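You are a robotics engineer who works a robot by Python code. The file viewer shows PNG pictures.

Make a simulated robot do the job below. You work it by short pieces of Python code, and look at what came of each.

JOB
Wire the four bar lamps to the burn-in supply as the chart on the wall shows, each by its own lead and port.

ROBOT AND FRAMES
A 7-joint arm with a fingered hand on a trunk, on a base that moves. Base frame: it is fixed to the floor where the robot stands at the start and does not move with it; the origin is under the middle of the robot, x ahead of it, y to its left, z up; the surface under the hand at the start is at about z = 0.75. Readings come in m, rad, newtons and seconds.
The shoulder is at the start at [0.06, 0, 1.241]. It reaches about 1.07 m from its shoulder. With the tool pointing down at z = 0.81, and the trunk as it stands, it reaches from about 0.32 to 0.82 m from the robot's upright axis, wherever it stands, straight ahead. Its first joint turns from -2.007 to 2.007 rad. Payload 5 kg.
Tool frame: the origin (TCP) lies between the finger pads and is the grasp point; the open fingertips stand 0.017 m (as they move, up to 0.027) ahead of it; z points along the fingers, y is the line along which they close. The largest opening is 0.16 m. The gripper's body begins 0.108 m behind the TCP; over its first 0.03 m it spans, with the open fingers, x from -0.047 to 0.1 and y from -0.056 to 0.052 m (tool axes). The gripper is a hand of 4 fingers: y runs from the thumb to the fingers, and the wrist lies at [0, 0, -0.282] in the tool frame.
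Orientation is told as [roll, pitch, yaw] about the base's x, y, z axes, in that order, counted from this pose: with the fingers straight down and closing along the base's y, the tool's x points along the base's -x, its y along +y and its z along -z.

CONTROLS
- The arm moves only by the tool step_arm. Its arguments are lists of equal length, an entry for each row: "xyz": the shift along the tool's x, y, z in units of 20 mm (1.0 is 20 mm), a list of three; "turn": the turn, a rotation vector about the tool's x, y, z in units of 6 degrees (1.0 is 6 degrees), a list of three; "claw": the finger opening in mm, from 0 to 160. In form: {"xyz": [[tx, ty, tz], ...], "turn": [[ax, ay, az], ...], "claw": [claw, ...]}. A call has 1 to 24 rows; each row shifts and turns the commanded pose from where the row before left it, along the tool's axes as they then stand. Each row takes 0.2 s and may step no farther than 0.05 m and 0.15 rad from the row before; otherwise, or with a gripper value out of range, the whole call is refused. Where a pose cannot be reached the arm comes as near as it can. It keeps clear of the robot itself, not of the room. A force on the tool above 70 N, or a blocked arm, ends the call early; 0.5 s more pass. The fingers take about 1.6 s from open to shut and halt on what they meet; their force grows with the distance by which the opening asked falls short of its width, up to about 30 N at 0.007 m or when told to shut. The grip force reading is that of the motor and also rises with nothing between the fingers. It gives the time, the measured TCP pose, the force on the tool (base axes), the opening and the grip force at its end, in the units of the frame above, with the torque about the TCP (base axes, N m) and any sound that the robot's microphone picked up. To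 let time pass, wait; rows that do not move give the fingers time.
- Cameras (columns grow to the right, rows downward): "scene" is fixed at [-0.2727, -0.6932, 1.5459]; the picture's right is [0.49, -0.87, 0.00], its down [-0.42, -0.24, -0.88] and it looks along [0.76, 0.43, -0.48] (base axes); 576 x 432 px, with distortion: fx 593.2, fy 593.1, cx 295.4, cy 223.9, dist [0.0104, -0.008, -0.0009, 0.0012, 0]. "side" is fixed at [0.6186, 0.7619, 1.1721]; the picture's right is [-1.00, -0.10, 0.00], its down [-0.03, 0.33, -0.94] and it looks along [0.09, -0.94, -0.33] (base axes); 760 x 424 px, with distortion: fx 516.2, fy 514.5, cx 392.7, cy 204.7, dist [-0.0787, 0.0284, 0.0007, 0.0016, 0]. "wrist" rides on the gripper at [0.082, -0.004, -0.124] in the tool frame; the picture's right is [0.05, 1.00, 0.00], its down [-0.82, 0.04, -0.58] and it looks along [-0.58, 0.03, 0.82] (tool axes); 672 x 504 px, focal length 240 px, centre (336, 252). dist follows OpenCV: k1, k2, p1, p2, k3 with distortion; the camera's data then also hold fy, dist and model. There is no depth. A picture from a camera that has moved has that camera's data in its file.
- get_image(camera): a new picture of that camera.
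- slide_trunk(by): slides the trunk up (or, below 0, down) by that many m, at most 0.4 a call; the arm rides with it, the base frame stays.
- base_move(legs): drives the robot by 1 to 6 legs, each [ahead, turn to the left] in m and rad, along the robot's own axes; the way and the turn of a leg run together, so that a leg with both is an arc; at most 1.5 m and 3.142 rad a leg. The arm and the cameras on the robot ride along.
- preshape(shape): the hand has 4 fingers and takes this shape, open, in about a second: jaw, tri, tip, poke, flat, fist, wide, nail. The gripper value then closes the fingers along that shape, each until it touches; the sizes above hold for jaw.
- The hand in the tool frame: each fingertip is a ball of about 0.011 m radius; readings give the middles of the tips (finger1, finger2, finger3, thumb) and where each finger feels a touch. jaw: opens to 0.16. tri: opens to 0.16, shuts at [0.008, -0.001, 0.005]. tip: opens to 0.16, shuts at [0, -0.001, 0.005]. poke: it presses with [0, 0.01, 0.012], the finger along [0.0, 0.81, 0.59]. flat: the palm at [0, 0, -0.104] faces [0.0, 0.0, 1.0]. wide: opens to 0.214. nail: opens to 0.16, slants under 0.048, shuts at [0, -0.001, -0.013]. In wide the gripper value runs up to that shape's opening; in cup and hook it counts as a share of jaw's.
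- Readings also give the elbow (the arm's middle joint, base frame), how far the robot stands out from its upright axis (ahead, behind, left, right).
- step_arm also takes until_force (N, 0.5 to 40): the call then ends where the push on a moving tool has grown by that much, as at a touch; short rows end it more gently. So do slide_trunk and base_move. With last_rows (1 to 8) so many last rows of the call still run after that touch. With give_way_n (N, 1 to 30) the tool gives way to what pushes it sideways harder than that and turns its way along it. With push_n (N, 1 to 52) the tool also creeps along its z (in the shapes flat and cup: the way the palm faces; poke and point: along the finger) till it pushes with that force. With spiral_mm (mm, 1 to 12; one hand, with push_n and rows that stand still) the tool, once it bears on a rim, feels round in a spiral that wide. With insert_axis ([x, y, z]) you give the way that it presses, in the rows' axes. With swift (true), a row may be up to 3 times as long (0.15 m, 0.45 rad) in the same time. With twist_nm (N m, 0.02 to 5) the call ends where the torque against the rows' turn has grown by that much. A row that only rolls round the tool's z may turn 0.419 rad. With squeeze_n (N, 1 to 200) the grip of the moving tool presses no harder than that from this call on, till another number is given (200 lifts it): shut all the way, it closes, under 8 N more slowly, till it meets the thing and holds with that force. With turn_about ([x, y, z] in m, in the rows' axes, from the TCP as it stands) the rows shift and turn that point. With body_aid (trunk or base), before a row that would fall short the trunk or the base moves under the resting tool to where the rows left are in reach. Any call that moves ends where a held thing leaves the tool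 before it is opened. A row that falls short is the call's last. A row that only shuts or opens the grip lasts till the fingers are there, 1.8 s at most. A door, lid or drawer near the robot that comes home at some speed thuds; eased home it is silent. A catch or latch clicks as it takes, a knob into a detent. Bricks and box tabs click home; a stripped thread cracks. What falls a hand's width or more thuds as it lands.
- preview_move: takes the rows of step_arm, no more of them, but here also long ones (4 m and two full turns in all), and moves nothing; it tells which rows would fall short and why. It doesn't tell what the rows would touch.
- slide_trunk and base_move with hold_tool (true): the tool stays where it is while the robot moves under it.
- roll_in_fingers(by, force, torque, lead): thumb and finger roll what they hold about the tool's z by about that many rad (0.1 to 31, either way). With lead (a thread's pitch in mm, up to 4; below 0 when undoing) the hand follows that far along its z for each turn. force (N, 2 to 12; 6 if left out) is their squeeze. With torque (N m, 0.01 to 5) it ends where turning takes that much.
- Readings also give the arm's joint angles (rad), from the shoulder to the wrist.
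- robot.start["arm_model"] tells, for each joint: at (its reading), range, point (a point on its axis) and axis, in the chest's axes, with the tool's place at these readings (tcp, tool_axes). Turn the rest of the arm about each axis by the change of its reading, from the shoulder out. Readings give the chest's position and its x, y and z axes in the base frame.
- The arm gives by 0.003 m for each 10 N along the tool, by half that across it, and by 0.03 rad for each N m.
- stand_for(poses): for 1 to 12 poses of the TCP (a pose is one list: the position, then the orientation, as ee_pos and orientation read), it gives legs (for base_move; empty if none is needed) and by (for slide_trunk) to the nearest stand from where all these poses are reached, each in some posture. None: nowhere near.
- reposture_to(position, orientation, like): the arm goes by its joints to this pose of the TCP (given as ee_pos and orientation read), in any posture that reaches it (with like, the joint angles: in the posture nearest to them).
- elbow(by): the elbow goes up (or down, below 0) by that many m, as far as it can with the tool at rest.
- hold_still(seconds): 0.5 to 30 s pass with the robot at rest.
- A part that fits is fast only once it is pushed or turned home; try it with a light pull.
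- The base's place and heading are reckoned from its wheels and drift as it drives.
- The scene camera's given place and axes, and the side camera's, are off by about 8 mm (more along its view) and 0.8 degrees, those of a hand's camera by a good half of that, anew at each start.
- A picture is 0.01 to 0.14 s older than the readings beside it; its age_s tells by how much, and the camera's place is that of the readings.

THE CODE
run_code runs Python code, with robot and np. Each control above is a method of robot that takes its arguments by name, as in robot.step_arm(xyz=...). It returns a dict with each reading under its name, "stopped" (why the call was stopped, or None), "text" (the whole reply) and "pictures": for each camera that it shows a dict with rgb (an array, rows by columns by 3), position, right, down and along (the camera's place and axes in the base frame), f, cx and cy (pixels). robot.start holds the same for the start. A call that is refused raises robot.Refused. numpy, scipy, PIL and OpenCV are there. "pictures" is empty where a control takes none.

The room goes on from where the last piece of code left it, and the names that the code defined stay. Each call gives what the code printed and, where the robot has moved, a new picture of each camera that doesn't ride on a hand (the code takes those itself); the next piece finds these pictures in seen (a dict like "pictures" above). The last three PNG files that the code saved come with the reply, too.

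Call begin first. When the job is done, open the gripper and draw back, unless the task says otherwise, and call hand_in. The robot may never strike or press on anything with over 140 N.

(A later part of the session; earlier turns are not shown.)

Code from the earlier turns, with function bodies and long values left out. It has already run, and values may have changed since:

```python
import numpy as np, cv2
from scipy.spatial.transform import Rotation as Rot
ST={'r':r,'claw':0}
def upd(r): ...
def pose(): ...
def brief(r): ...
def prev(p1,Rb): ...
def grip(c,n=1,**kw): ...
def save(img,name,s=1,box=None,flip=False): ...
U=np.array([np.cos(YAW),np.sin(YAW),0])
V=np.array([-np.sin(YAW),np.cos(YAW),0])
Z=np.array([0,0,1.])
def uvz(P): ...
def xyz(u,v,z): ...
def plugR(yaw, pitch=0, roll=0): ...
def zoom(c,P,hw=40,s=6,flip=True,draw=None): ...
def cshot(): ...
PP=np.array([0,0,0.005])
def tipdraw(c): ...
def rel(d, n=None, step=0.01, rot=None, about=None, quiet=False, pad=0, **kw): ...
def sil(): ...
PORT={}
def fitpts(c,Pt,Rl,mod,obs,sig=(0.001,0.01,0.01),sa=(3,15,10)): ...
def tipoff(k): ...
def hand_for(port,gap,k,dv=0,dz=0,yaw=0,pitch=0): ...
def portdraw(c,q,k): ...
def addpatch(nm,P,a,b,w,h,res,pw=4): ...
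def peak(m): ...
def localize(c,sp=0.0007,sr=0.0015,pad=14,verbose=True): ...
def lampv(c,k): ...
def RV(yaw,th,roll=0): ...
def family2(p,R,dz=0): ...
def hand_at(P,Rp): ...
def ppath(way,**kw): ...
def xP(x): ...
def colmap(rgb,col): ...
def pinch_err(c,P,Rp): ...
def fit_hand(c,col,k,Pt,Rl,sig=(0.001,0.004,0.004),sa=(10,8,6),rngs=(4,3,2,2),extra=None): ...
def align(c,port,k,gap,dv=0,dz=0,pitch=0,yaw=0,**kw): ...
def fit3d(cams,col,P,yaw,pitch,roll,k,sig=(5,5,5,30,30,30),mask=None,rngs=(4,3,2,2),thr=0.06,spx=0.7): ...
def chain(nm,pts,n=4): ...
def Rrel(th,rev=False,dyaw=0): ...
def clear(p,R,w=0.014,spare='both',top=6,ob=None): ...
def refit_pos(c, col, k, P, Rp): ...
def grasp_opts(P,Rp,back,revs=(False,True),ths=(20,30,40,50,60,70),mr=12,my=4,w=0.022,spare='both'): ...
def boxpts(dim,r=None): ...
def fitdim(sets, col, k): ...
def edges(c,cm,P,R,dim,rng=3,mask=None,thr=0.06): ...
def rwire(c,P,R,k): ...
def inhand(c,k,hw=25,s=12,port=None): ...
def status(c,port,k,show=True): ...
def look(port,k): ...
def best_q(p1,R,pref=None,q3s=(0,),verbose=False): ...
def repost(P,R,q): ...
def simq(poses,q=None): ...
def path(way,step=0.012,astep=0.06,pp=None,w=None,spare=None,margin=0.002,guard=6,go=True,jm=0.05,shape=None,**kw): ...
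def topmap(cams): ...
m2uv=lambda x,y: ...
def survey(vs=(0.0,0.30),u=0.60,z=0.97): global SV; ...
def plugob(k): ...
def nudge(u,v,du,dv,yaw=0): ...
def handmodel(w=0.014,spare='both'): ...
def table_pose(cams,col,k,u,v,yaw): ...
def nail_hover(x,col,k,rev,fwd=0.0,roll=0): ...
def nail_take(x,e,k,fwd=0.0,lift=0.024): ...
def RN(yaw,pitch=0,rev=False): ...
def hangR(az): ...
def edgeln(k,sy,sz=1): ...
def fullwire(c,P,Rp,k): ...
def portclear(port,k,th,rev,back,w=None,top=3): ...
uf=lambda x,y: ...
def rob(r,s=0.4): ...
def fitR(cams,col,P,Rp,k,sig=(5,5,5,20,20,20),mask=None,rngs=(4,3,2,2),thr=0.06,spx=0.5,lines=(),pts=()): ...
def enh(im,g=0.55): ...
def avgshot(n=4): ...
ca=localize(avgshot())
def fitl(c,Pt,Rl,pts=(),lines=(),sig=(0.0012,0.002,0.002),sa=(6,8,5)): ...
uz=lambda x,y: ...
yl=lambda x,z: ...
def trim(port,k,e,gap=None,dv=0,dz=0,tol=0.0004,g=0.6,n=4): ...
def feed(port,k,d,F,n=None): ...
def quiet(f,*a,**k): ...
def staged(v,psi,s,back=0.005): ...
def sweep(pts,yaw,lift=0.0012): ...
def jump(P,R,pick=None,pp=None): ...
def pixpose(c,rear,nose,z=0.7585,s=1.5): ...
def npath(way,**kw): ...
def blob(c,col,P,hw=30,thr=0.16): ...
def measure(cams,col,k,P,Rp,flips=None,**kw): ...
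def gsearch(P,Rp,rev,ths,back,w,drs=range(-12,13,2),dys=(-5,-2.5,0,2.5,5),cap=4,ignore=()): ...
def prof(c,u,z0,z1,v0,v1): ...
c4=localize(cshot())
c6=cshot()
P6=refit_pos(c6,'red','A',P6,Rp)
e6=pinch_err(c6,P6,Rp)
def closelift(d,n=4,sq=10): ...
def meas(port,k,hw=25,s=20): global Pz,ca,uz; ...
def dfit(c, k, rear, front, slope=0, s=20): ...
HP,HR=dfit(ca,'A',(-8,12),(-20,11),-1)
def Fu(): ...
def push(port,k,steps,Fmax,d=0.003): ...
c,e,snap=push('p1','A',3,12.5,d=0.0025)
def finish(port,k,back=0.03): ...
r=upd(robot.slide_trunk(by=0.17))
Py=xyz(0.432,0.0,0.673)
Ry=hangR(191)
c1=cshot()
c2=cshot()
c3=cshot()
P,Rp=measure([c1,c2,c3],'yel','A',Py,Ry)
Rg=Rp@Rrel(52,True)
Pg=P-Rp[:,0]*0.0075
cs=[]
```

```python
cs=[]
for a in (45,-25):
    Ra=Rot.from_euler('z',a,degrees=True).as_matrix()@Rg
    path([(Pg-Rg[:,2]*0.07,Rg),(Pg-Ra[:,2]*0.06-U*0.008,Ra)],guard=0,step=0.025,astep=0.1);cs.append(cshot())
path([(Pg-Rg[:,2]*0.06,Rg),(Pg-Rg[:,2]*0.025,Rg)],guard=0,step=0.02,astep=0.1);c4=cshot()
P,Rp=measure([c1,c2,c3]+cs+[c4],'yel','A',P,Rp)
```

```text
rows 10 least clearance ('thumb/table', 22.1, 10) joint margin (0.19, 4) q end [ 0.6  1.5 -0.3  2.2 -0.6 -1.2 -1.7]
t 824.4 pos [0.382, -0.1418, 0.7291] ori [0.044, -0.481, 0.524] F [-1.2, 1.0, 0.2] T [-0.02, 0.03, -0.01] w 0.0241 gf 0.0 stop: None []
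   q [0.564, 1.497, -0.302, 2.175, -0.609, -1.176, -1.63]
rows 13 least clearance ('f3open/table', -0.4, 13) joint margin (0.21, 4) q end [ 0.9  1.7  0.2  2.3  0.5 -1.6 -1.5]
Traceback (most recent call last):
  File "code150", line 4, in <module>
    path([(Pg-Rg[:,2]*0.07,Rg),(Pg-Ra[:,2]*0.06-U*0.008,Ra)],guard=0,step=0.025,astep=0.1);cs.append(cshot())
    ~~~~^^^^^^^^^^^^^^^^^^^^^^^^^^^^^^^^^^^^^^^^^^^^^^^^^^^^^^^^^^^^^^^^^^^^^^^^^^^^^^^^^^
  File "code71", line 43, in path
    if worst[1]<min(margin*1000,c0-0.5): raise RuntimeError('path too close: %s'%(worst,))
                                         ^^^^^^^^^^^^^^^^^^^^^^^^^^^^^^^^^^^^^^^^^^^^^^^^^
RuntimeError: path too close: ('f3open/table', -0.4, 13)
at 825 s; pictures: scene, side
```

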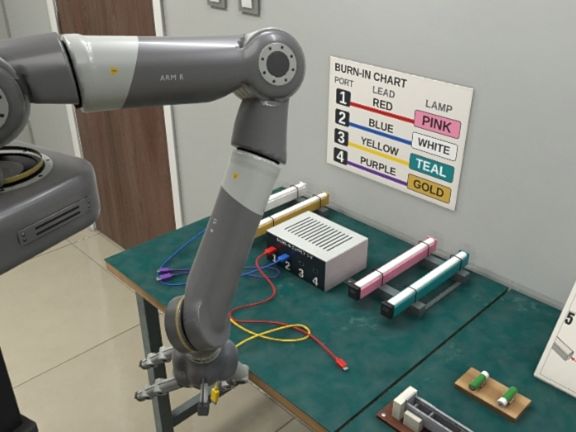

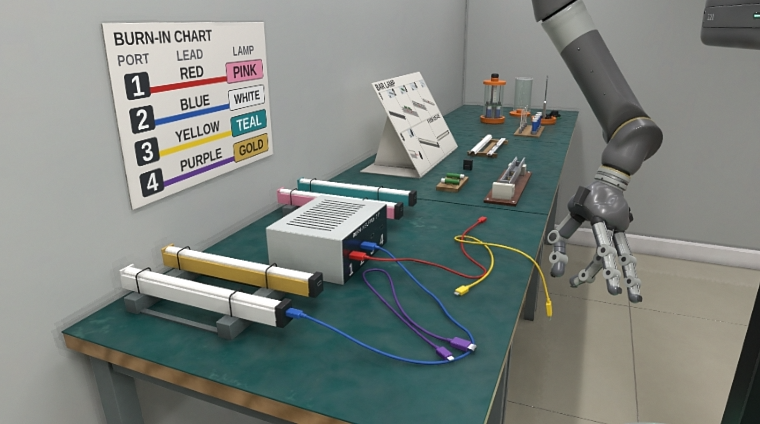

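```python
path([(Pg-Rg[:,2]*0.06-U*0.015,Rg),(Pg-Rg[:,2]*0.03-U*0.025+V*0.11,Rg)],guard=0,step=0.025,astep=0.1);cs.append(cshot())
path([(Pg-Rg[:,2]*0.04-U*0.02,Rg),(Pg-Rg[:,2]*0.025,Rg)],guard=0,step=0.02,astep=0.1);c4=cshot()
P0,Rp0=measure([c1,c2,c3],'yel','A',P,Rp)
P,Rp=measure(cs+[c4],'yel','A',P,Rp)
```

```text
rows 13 least clearance ('thumb/table', 28.4, 1) joint margin (0.22, 4) q end [ 0.7  1.8  0.3  2.3  0.4 -1.6 -1.7]
t 828.0 pos [0.4047, -0.0095, 0.7033] ori [0.026, -0.476, -0.249] F [0.1, 0.7, 0.7] T [0.03, 0.0, 0.0] w 0.0241 gf 0.1 stop: None []
   q [0.717, 1.784, 0.267, 2.269, 0.445, -1.562, -1.686]
rows 8 least clearance ('f3open/table', 21.6, 8) joint margin (0.27, 4) q end [ 0.8  1.6  0.   2.2  0.1 -1.3 -1.6]
t 830.5 pos [0.3986, -0.1209, 0.6941] ori [0.035, -0.474, -0.259] F [-0.4, 0.1, 0.2] T [0.0, 0.01, -0.02] w 0.0241 gf 0.1 stop: None []
   q [0.777, 1.632, 0.047, 2.225, 0.129, -1.326, -1.587]
tri [ 0.4293 -0.0086  0.6651] [array([-0.3, -0.1]), array([ 0.2, -0.2]), array([0.1, 0.2])]
yel A d [ 1.   0.  -1.5  0.  -0.1 -0. ] px [ 0.5 -0.1 -0.6  0.2  0.3 -0.1] [143, 157, 142] cost 17.3 uvz [430.3  -8.5 663.6] axes x [-0.19  0.03 -0.98] z [-0.98 -0.04  0.19]
yaw,pitch(down),roll [171.5  79.  -10.4]
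tri [ 0.4315 -0.0078  0.6653] [array([0.1, 1.4]), array([ 0.2, -2.2]), array([-1. ,  0.9])]
yel A d [-0.5 -0.1 -1.4  1.9  0.3 -0.1] px [-0.2 -0.7  0.2  1.   0.3 -0.4] [131, 152, 163] cost 21.8 uvz [431.   -7.9 663.9] axes x [-0.18  0.03 -0.98] z [-0.98 -0.    0.18]
yaw,pitch(down),roll [170.5  79.4  -9.6]
at 831 s; pictures: scene, side, a.png
```

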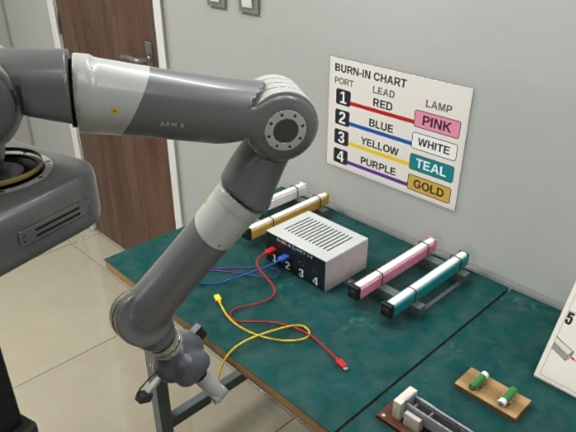

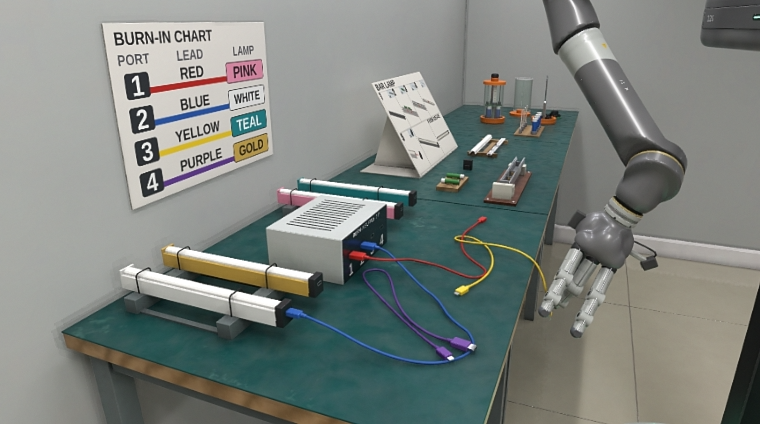

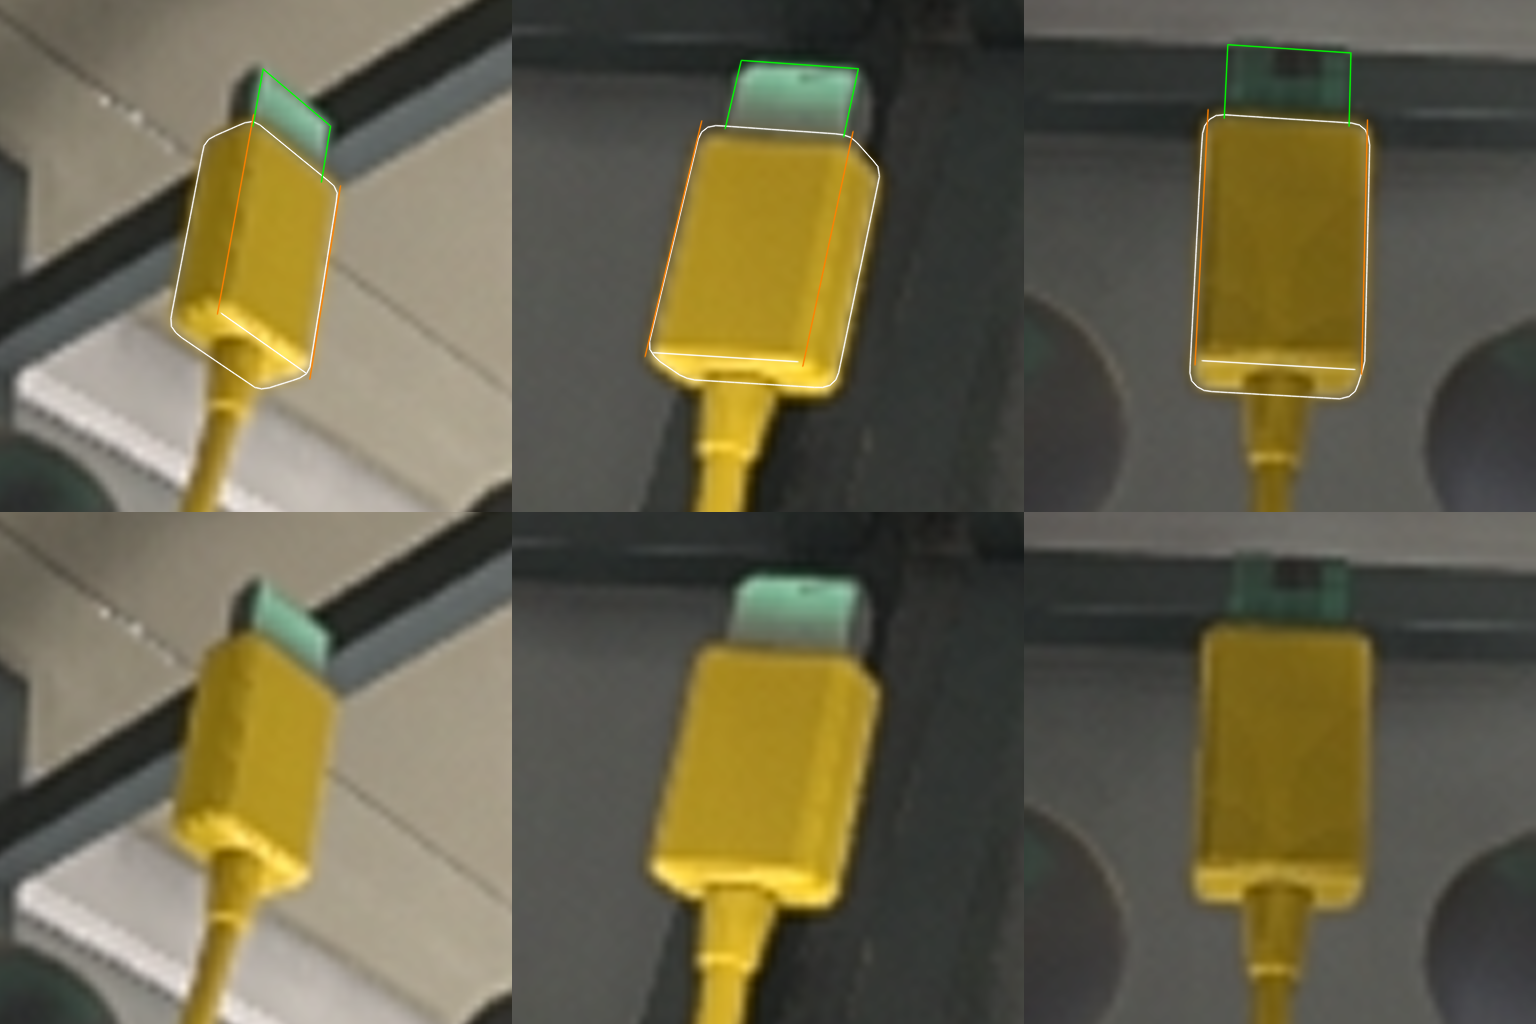

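```python
def close_in(P,Rp,col,k,Rg,back,dy=0.0,margin=0.0,flip=False):
    global c6,P6,e6
    Pg=P-Rp[:,0]*back
    path([(Pg-Rg[:,2]*0.012+Rp[:,1]*dy,Rg)],guard=3,step=0.008,margin=margin)
    P6=P
    for i in range(4):
        c6=cshot();P6=refit_pos(c6,col,k,P6,Rp);e6=pinch_err(c6,P6,Rp);print('pinch err',(e6*1000).round(1))
        d=np.array([-back,dy,0])-e6
        if i and abs(d[0])<0.0012 and abs(d[1])<0.0013 and abs(d[2])<0.0007 or i==3: break
        r=rel(Rp@d*(1 if i==0 else 0.7),step=0.003,pad=1,until_force=2,quiet=True)
        if r['stopped']: brief(r);c6=cshot();P6=refit_pos(c6,col,k,P6,Rp);e6=pinch_err(c6,P6,Rp);print('pinch err',(e6*1000).round(1));break
    brief(ST['r'])
    save(np.hstack([zoom(c6,P6,40,7,flip=False,draw=fullwire(c6,P6,Rp,k)+tipdraw(c6)),zoom(c6,P6,40,7,flip=False)]),'a.png',1)
P=(P+P0)/2
Rg=Rp@Rrel(52,True)
close_in(P,Rp,'yel','A',Rg,0.0075)
```

```text
rows 2 least clearance ('f3open/table', 12.0, 2) joint margin (0.36, 4) q end [ 0.8  1.6  0.1  2.2  0.2 -1.3 -1.6]
t 831.9 pos [0.4075, -0.1219, 0.6876] ori [0.041, -0.479, -0.288] F [0.5, 0.1, 1.0] T [-0.02, 0.03, 0.0] w 0.0241 gf 0.0 stop: None []
   q [0.775, 1.644, 0.063, 2.196, 0.148, -1.314, -1.578]
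shift [0.03 0.39] 176
pinch err [-18.2  -0.3   6.7]
shift [0.33 0.09] 185
pinch err [-7.9  1.2  1.4]
shift [-0.21 -0.32] 186
pinch err [-6.1 -0.2 -0.3]
shift [-0.68 -0.59] 185
pinch err [-7.5 -0.1  0.7]
t 836.5 pos [0.4105, -0.1223, 0.6753] ori [0.041, -0.479, -0.288] F [-0.9, -0.3, -0.3] T [0.03, 0.02, 0.0] w 0.0241 gf 0.1 stop: None ['mean force: [-0.16, 0.42, -0.05]']
at 837 s; pictures: scene, side, a.png
```

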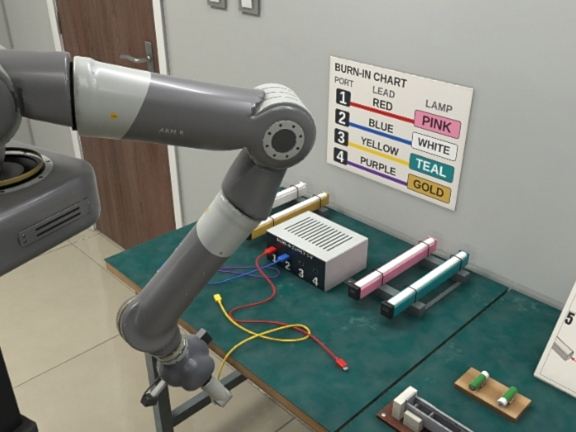

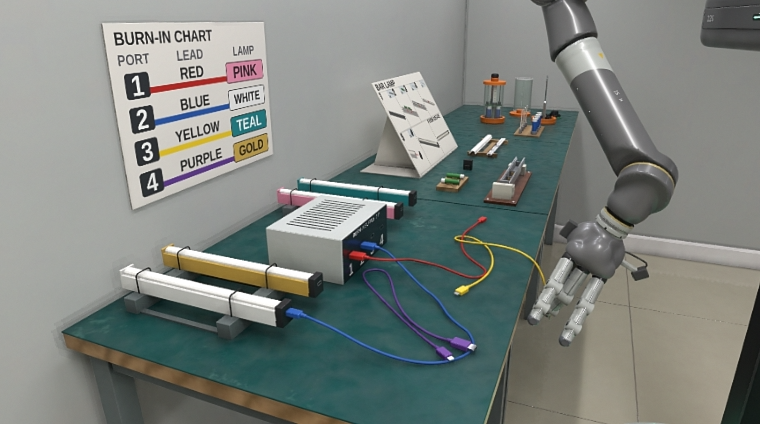

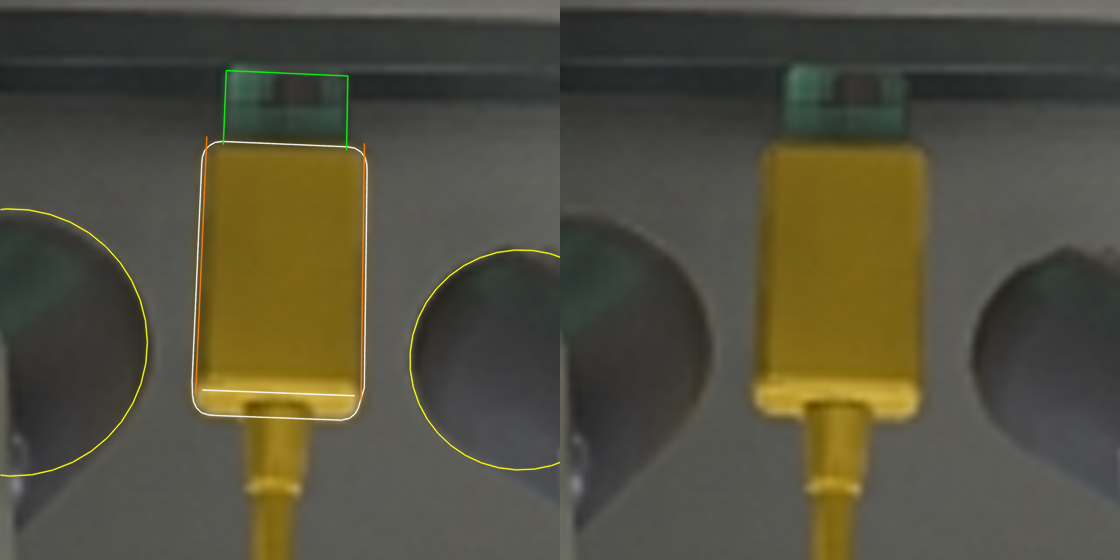

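```python
p,R=pose();print(clear(p,R,0.016,'both',3))
def closeonly(col,k,th,rev,sq=10):
    global HP,HR,c
    r=grip(0,3,squeeze_n=sq);brief(r)
    c=cshot();HR=Rrel(th,rev).T;HP=PP-HR@np.array([e6[0],0,e6[2]])
    HP,HR=fit_hand(c,col,k,HP,HR,sig=(0.002,0.002,0.0012) if rev else (0.0006,0.002,0.002),sa=(6,4,6))
    print('rel',Rot.from_matrix(HR.T@Rrel(th,rev).T).as_euler('xyz',degrees=True).round(1),(HR.T@(PP-HP)*1000).round(1))
    save(enh(inhand(c,k,34,9),0.7),'a.png')
closeonly('yel','A',52,True)
```

```text
[('f3in/table', 12.3), ('f3open/table', 12.5), ('thumb/table', 41.6)]
t 838.2 pos [0.4104, -0.1223, 0.6752] ori [0.041, -0.479, -0.288] F [0.2, -0.4, -0.7] T [0.01, 0.03, 0.01] w 0.014 gf 9.8 stop: None ['mean force: [-0.07, -0.2, 0.08]', 'touch: [-, [-0.0006, 0.0076, 0.005], -, [-0.0001, -0.008, 0.0038]]']
hand fit d [ 0.1  0.8 -2.1  0.7 -0.7  2.2] 114 med 0.22
rel [-0.7  0.6 -2.2] [-7.6 -0.5  2.9]
at 839 s; pictures: scene, side, a.png
```

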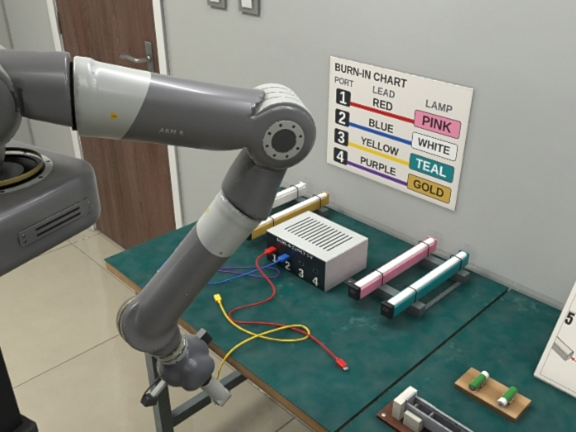

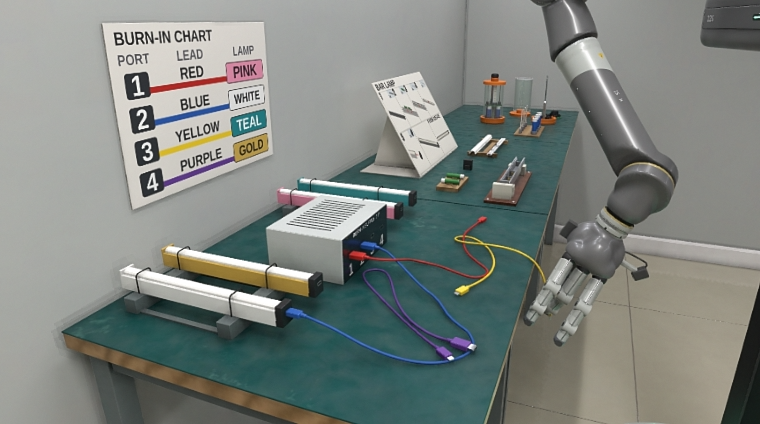

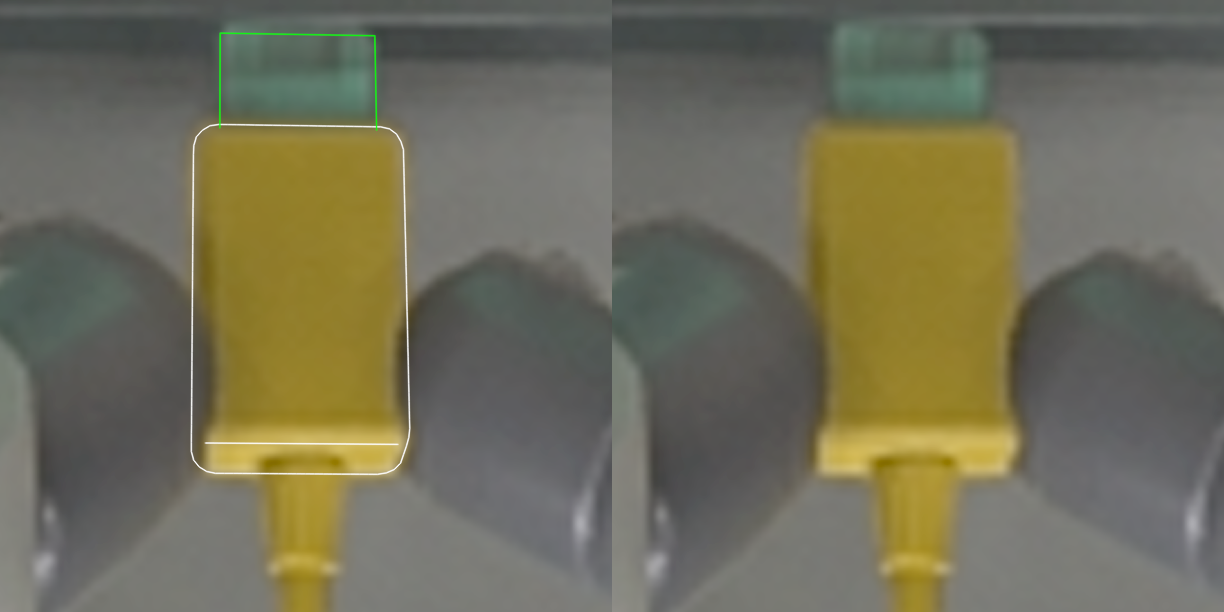

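```python
HR=Rrel(52,True).T;HP=PP-HR@np.array([e6[0],0,e6[2]])
HP,HR=fit_hand(c,'yel','A',HP,HR,sig=(0.002,0.002,0.0001),sa=(4,1,6));print((HR.T@(PP-HP)*1000).round(1))
def ppath(way,**kw): return path([(xyz(*w[0]),plugR(w[1],w[2] if len(w)>2 else 0)@HR.T) for w in way],pp=HP,**kw)
way=[((0.42,-0.008,0.74),178,-68),((0.44,0.0,0.82),178,-45),((0.53,0.05,0.86),135,-38),((0.60,0.09,0.87),80,-35),((0.66,0.085,0.86),30,-25),((0.685,0.072,0.835),0,-5)]
ppath(way,step=0.02,astep=0.1,go=False)
ppath(way[:4],step=0.02,astep=0.1,guard=0)
```

```text
hand fit d [-0.6  0.9 -0.3  0.8  1.1  2.1] 114 med 0.23
[-7.  -0.6  0.9]
rows 43 least clearance ('f3in/table', 0.2, 2) joint margin (0.21, 4) q end [ 1.4  2.   0.9  2.1  0.4 -1.4  0.4]
rows 27 least clearance ('f3in/table', 0.2, 2) joint margin (0.21, 4) q end [ 0.5  0.9  0.2  2.1  1.   0.2 -1.1]
Traceback (most recent call last):
  File "code154", line 6, in <module>
    ppath(way[:4],step=0.02,astep=0.1,guard=0)
    ~~~~~^^^^^^^^^^^^^^^^^^^^^^^^^^^^^^^^^^^^^
  File "code154", line 3, in ppath
    def ppath(way,**kw): return path([(xyz(*w[0]),plugR(w[1],w[2] if len(w)>2 else 0)@HR.T) for w in way],pp=HP,**kw)
                                ~~~~^^^^^^^^^^^^^^^^^^^^^^^^^^^^^^^^^^^^^^^^^^^^^^^^^^^^^^^^^^^^^^^^^^^^^^^^^^^^^^^^^
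  File "code71", line 43, in path
    if worst[1]<min(margin*1000,c0-0.5): raise RuntimeError('path too close: %s'%(worst,))
                                         ^^^^^^^^^^^^^^^^^^^^^^^^^^^^^^^^^^^^^^^^^^^^^^^^^
RuntimeError: path too close: ('f3in/table', 0.2, 2)
at 839 s; pictures: none, as the robot has not moved
```

```python
way=[((0.412,-0.008,0.69),175,-78),((0.41,-0.005,0.77),178,-70),((0.44,0.0,0.83),178,-45),((0.53,0.05,0.86),135,-38),((0.60,0.09,0.87),80,-35),((0.65,0.085,0.87),35,-28)]
ppath(way,step=0.02,astep=0.1,guard=0)
c=cshot();save(c['rgb'],'w.png',1.2)
```

```text
rows 38 least clearance ('f3in/table', 9.3, 3) joint margin (0.12, 4) q end [ 1.2  1.3  0.9  2.1  1.  -0.7 -0.4]
t 847.4 pos [0.6425, -0.0964, 0.8805] ori [0.032, 0.442, -2.82] F [-0.5, 1.3, 0.3] T [0.01, -0.02, -0.04] w 0.0136 gf 9.4 stop: None ['touch: [-, [-0.0001, 0.0078, 0.0053], -, [-0.0006, -0.0082, 0.004]]']
   q [1.166, 1.311, 0.866, 2.147, 1.025, -0.656, -0.342]
at 848 s; pictures: scene, side, w.png
```

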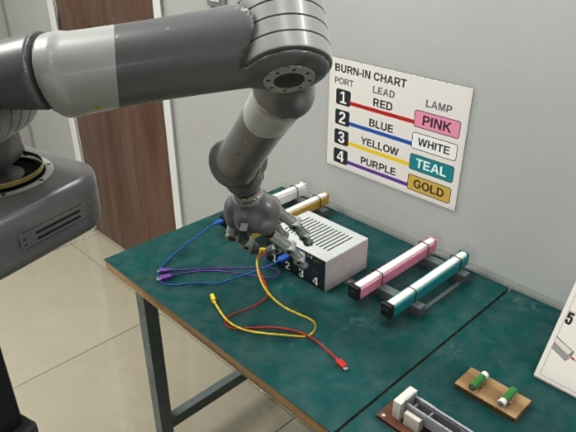

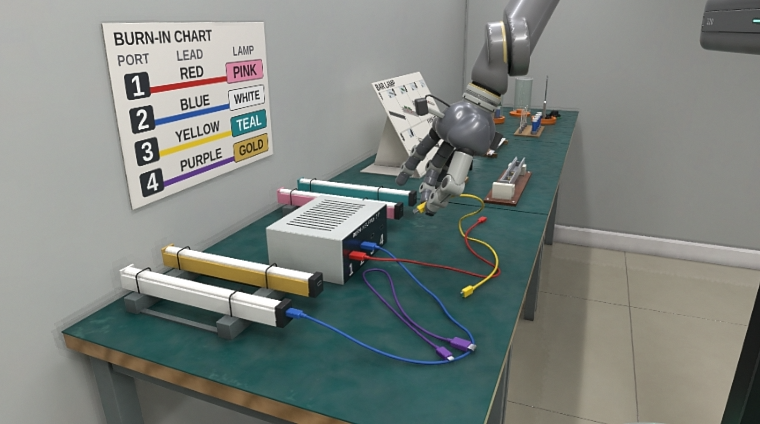

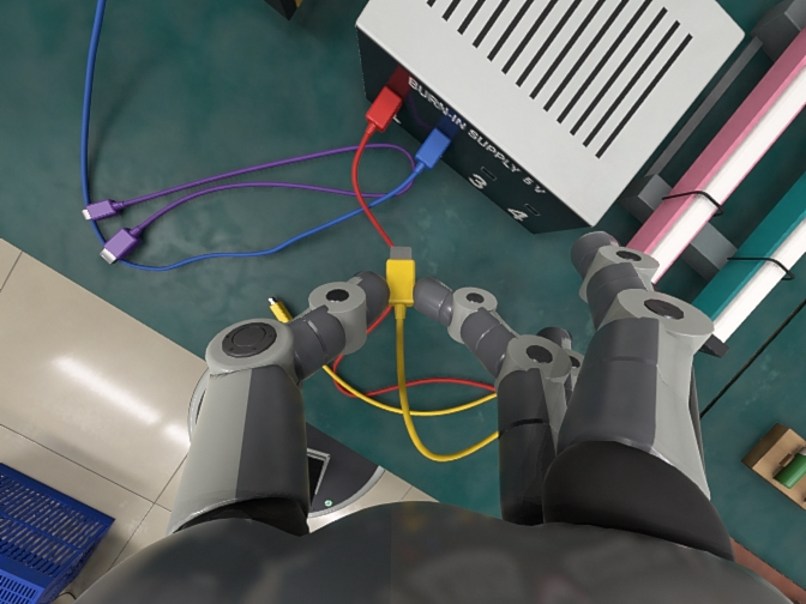

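```python
r=upd(robot.slide_trunk(by=-0.16,hold_tool=True));brief(r);print(r['joint angles'])
r=upd(robot.elbow(by=0.15));brief(r);print(r['joint angles'])
vp=uvz(PORT['p3'])[1]
way=[((0.68,vp,0.845),0,-15),((0.70,vp,0.812),0,0)]
ppath(way,step=0.02,astep=0.08,guard=0)
ppath([((0.758-0.021-0.016,vp,0.7954),0)],step=0.01,guard=4)
grip(0,2,squeeze_n=20)
meas('p3','A',hw=50,s=10)
```

```text
t 850.9 pos [0.642, -0.0963, 0.8807] ori [0.036, 0.442, -2.82] F [-0.4, 0.9, -1.1] T [-0.01, 0.0, -0.01] w 0.0125 gf 9.9 stop: None ['touch: [-, [-0.0002, 0.0067, 0.006], -, [0.0004, -0.0086, 0.0035]]']
[1.225, 0.841, 1.031, 2.278, 1.587, -0.459, -0.681]
t 852.3 pos [0.6423, -0.096, 0.8804] ori [0.035, 0.443, -2.817] F [0.1, -0.1, -1.3] T [0.0, -0.03, -0.01] w 0.0125 gf 10.3 stop: None ['touch: [-, [-0.0004, 0.0065, 0.0063], -, [0.0003, -0.0092, 0.0033]]', 'out of reach, approached as far as the arm can: row 1']
[0.806, 0.565, 0.534, 2.276, 1.517, -0.019, -0.651]
rows 13 least clearance ('tnail/p2_boot', 26.8, 13) joint margin (0.19, 4) q end [ 1.1  1.3  0.9  2.4  0.6 -1.4  1. ]
t 855.5 pos [0.6827, -0.1183, 0.8146] ori [0.028, 0.927, 2.857] F [0.2, 0.4, -0.2] T [0.03, -0.01, 0.0] w 0.0125 gf 9.6 stop: None ['touch: [-, [0.0005, 0.007, 0.0053], -, [0.0002, -0.0088, 0.0036]]']
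   q [1.035, 1.258, 0.822, 2.354, 0.62, -1.421, 1.049]
rows 3 least clearance ('thumb/p2_boot', 11.7, 3) joint margin (0.23, 4) q end [ 1.   1.3  0.8  2.3  0.6 -1.4  1. ]
t 857.1 pos [0.705, -0.1224, 0.7992] ori [0.028, 0.927, 2.855] F [0.3, 0.0, 0.4] T [-0.02, 0.02, 0.03] w 0.0125 gf 9.9 stop: None ['touch: [-, [-0.0001, 0.0069, 0.006], -, [-0.0006, -0.0099, 0.0047]]']
   q [1.014, 1.302, 0.812, 2.276, 0.597, -1.384, 1.018]
loc ['p3', 'd4', 'p4', 't', 't', 't', 't', 't', 'gold', 'pink', 'teal', 'vent', 'vent', 'vent'] shift uvz [-0.52 -0.23  0.49] rms px 0.24
tip-port mm [-15.08   0.19  -0.12] yaw,pitch(down+),roll [ 0.1 -0.  -0.2]
at 859 s; pictures: scene, side, a.png
```

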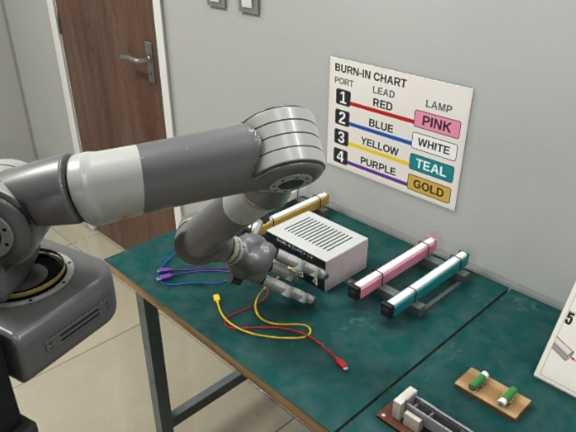

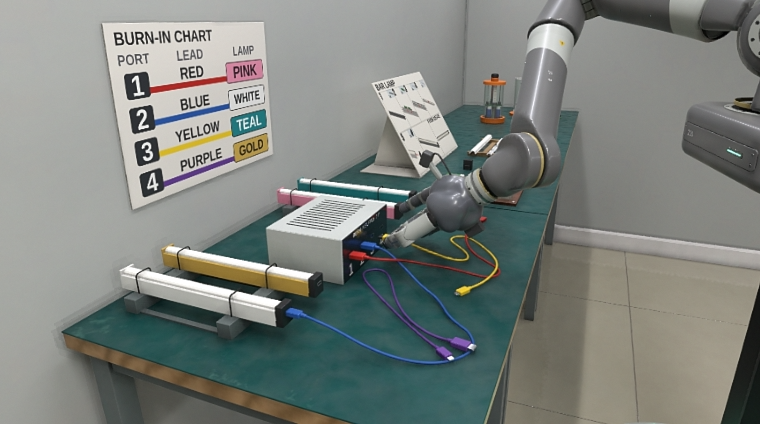

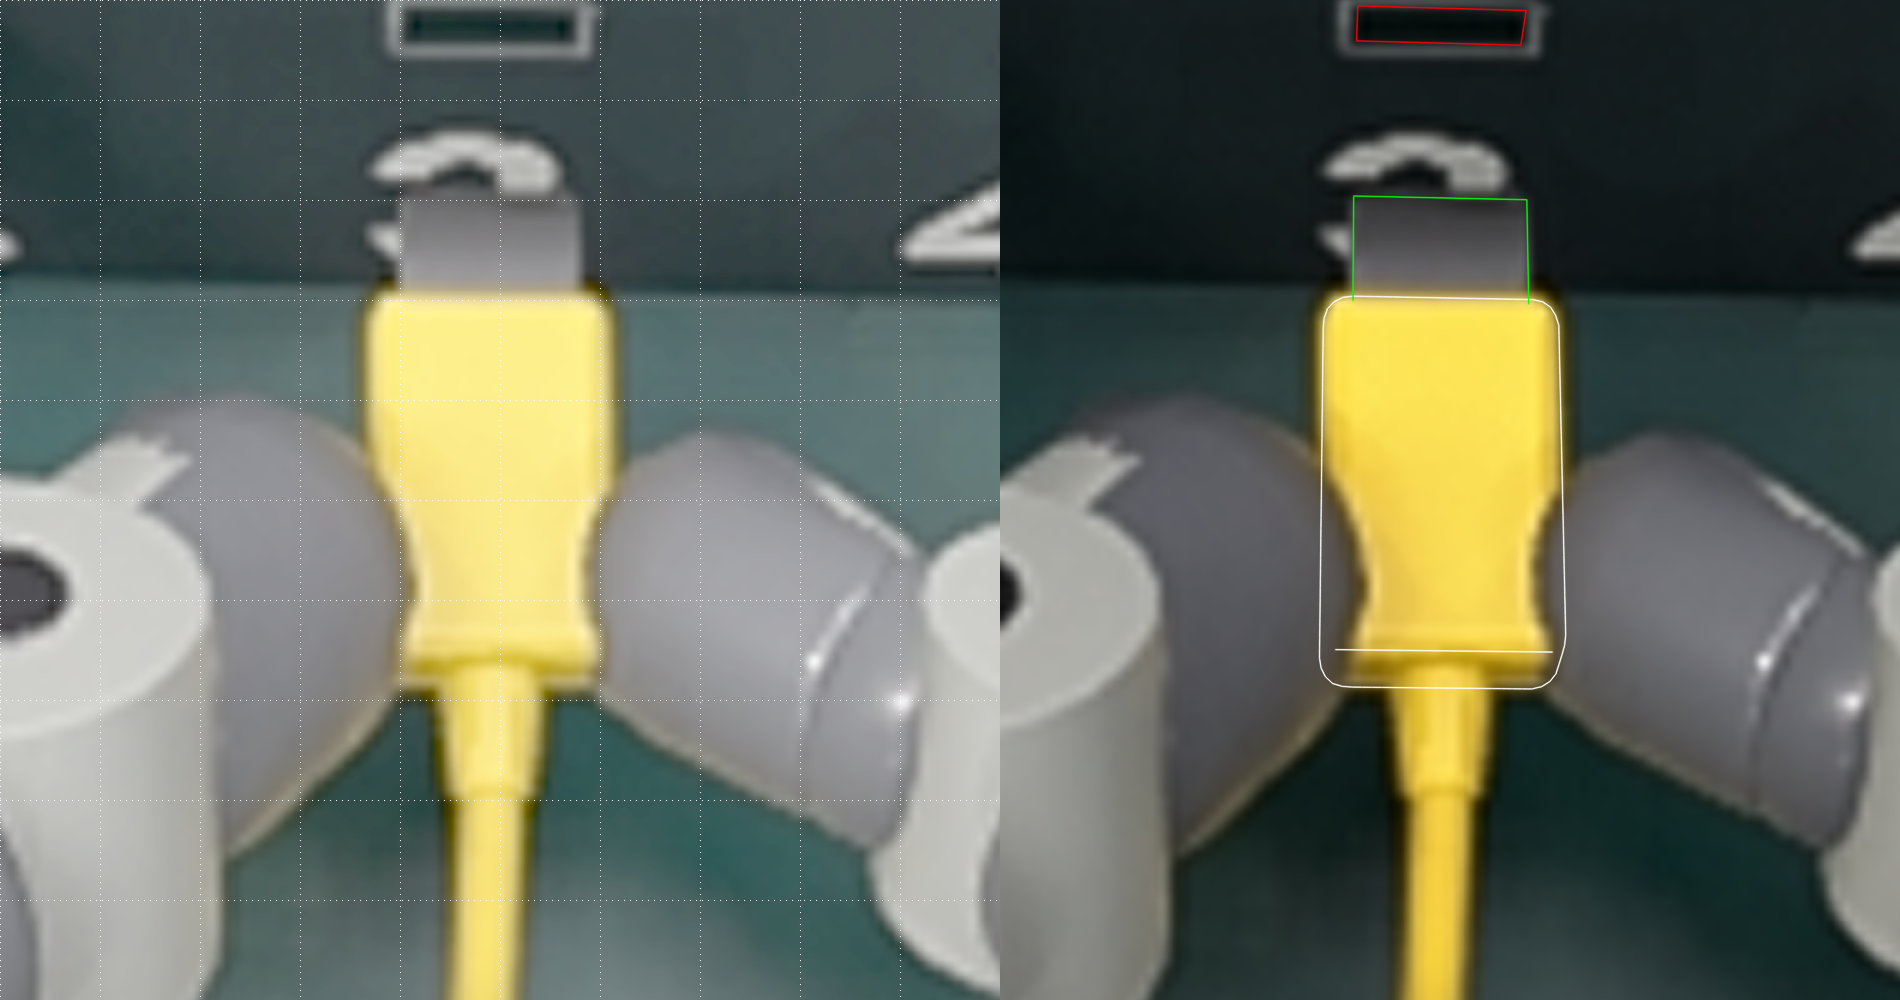

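```python
HP=HP+HR@np.array([0.0003,0,0])
align(ca,'p3','A',0.003,until_force=3)
c,e=look('p3','A');c,e=trim('p3','A',e,gap=0.002)
def tipview(c,port,k,hw=18,s=16):
    Q=PORT[port]-U*0.003;d=rwire(c,c['tcp']+c['R']@HP,c['R']@HR,k)+portdraw(c,PORT[port],k)
    return np.hstack([zoom(c,Q,hw,s,flip=False,draw=d),enh(zoom(c,Q,hw,s,flip=False))])
i1=tipview(c,'p3','A')
c,e,r=feed('p3','A',0.003,2)
save(np.vstack([i1,tipview(c,'p3','A')]),'a.png')
```

```text
tip-port mm [-14.78   0.19  -0.12] yaw,pitch(down+),roll [ 0.1 -0.  -0.2]
t 860.4 pos [0.7159, -0.1255, 0.7987] ori [0.015, 0.926, 2.843] F [0.2, 0.2, -0.1] T [-0.01, -0.02, 0.01] w 0.0122 gf 20.0 stop: None ['touch: [-, [0.0007, 0.0079, 0.0058], -, [-0.0001, -0.0086, 0.0038]]']
loc ['d4', 't', 't', 't', 't', 't', 'gold', 'vent', 'vent', 'vent'] shift uvz [ 0.83 -0.02  1.45] rms px 0.33
tip-port mm [-2.4  -0.42  0.38] yaw,pitch(down+),roll [0.1 0.1 0.3]
   F uvz [ 0.1 -0.  -0.7] ['touch: [-, [-0.0003, 0.0082, 0.0056], -, [-0.0002, -0.0075, 0.0045]]'] 0.0122 19.9
tip-port mm [-3.    0.27  0.19] yaw,pitch(down+),roll [0.1 0.  0.3]
tip-port mm [-3.    0.27  0.2 ] yaw,pitch(down+),roll [0.1 0.  0.3]
loc ['d4', 'p4', 't', 't', 't', 't', 't', 'gold', 'vent', 'vent', 'vent'] shift uvz [ 0.36 -0.65  0.43] rms px 0.3
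tip-port mm [-3.    0.27  0.21] yaw,pitch(down+),roll [0.1 0.  0.3]
   F uvz [-0.   0.3 -0. ] ['touch: [-, [0.0001, 0.008, 0.0052], -, [-0.0006, -0.0081, 0.004]]'] 0.0122 20.1
tip-port mm [ 0.06 -0.28  0.52] yaw,pitch(down+),roll [0.  0.  0.3]
   F [-0.9 -0.6 -0.2] [] ['touch: [-, [-0.0006, 0.0076, 0.0045], -, [-0.0002, -0.0081, 0.0045]]'] 0.0122
at 866 s; pictures: scene, side, a.png
```

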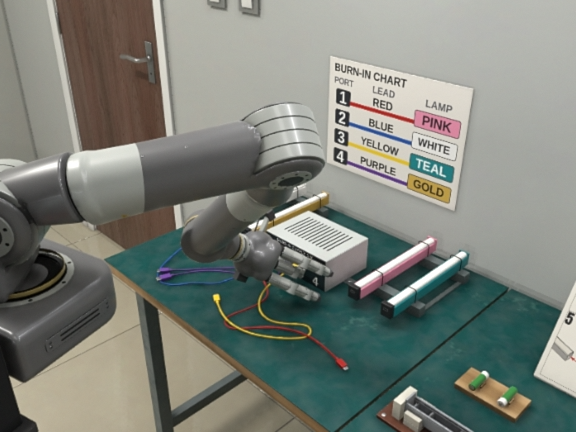

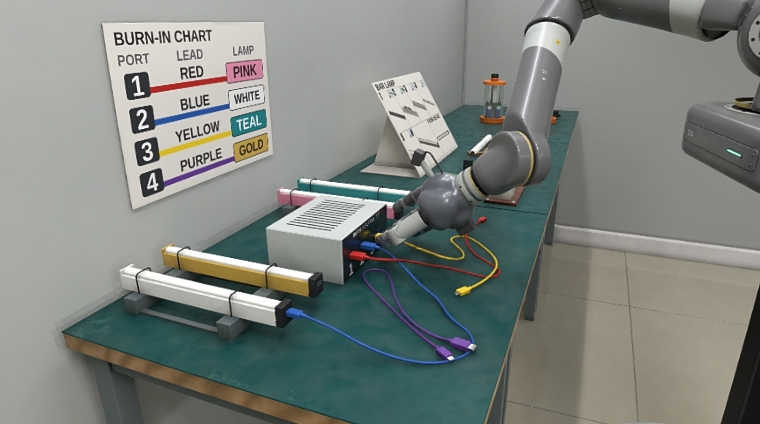

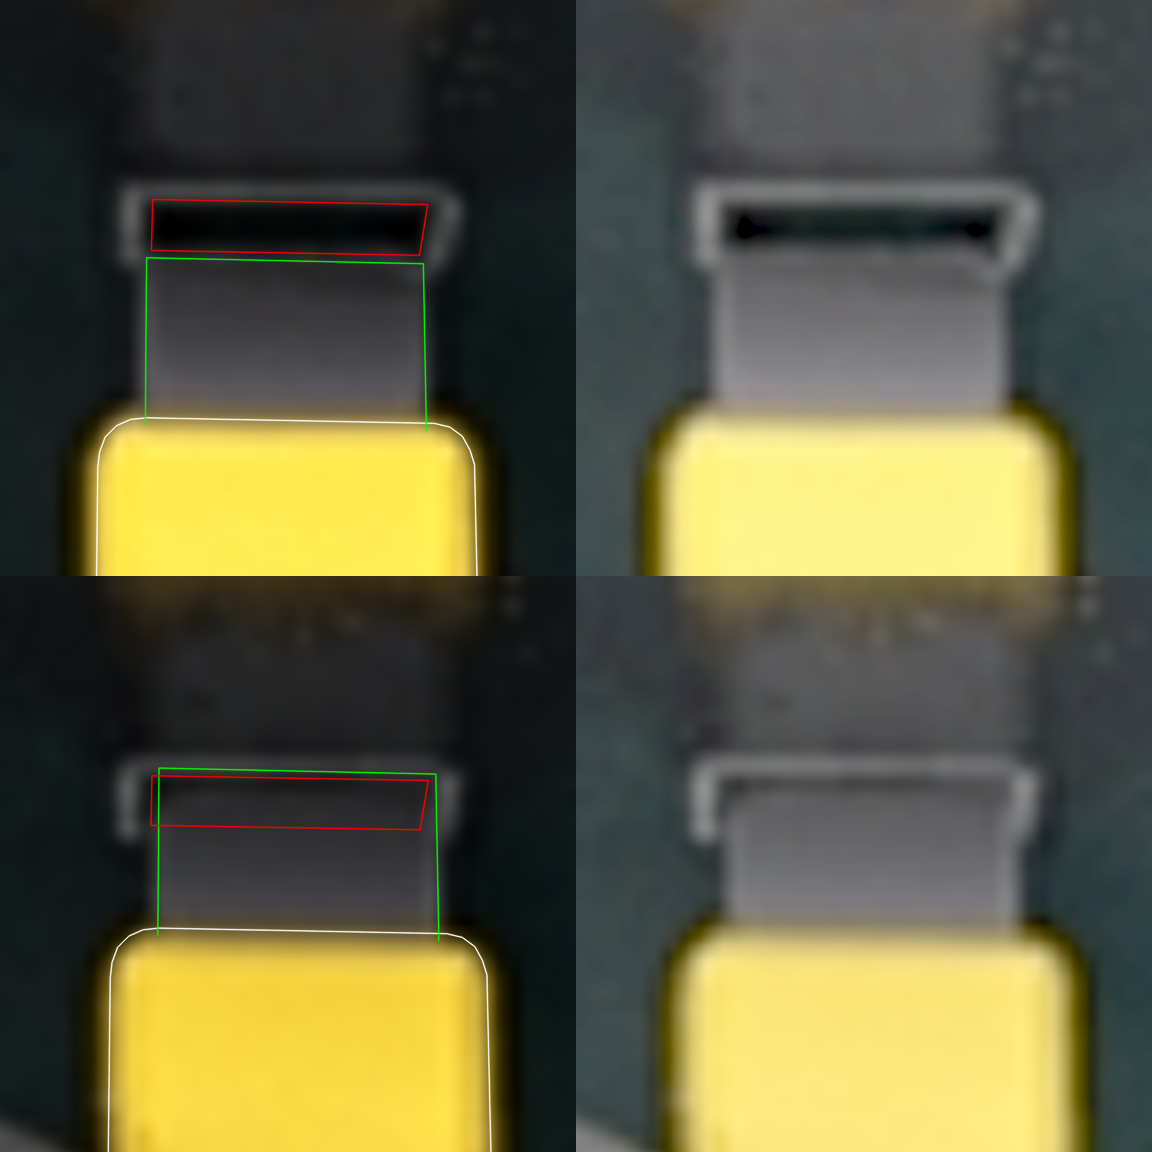

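```python
def push(port,k,steps,Fmax,d=0.003,rev=False):
    ims=[];snap=False
    for i in range(steps):
        c,e,r=feed(port,k,d,7);ims.append(tipview(c,port,k,36,7) if rev else enh(inhand(c,k,30,8,port=port)))
        snap='heard' in r['text']
        if r['stopped'] or snap or Fu()>Fmax: break
    save(np.vstack([ims[0],ims[-1]]),'a.png');return c,e,snap
c,e,snap=push('p3','A',3,6.5,rev=True)
```

```text
tip-port mm [ 2.14 -0.42  0.15] yaw,pitch(down+),roll [0.1 0.1 0.3]
   F [-5.1  0.1 -0.8] [] ['touch: [-, [-0.0001, 0.0085, 0.0059], -, [-0.0002, -0.0078, 0.0041]]'] 0.0123
tip-port mm [ 3.31 -0.28  0.03] yaw,pitch(down+),roll [0.2 0.1 0.3]
   F [-6.3  0.2 -0.2] [] ['touch: [-, [0.0003, 0.0075, 0.0049], -, [0.0002, -0.0077, 0.0044]]'] 0.0123
tip-port mm [4.91 0.04 0.06] yaw,pitch(down+),roll [0.1 0.3 0.4]
   F [-9.5 -0.4 -0.1] [] ['touch: [-, [-0.0004, 0.0077, 0.0049], -, [0.0002, -0.0082, 0.0039]]'] 0.0125
at 871 s; pictures: scene, side, a.png
```

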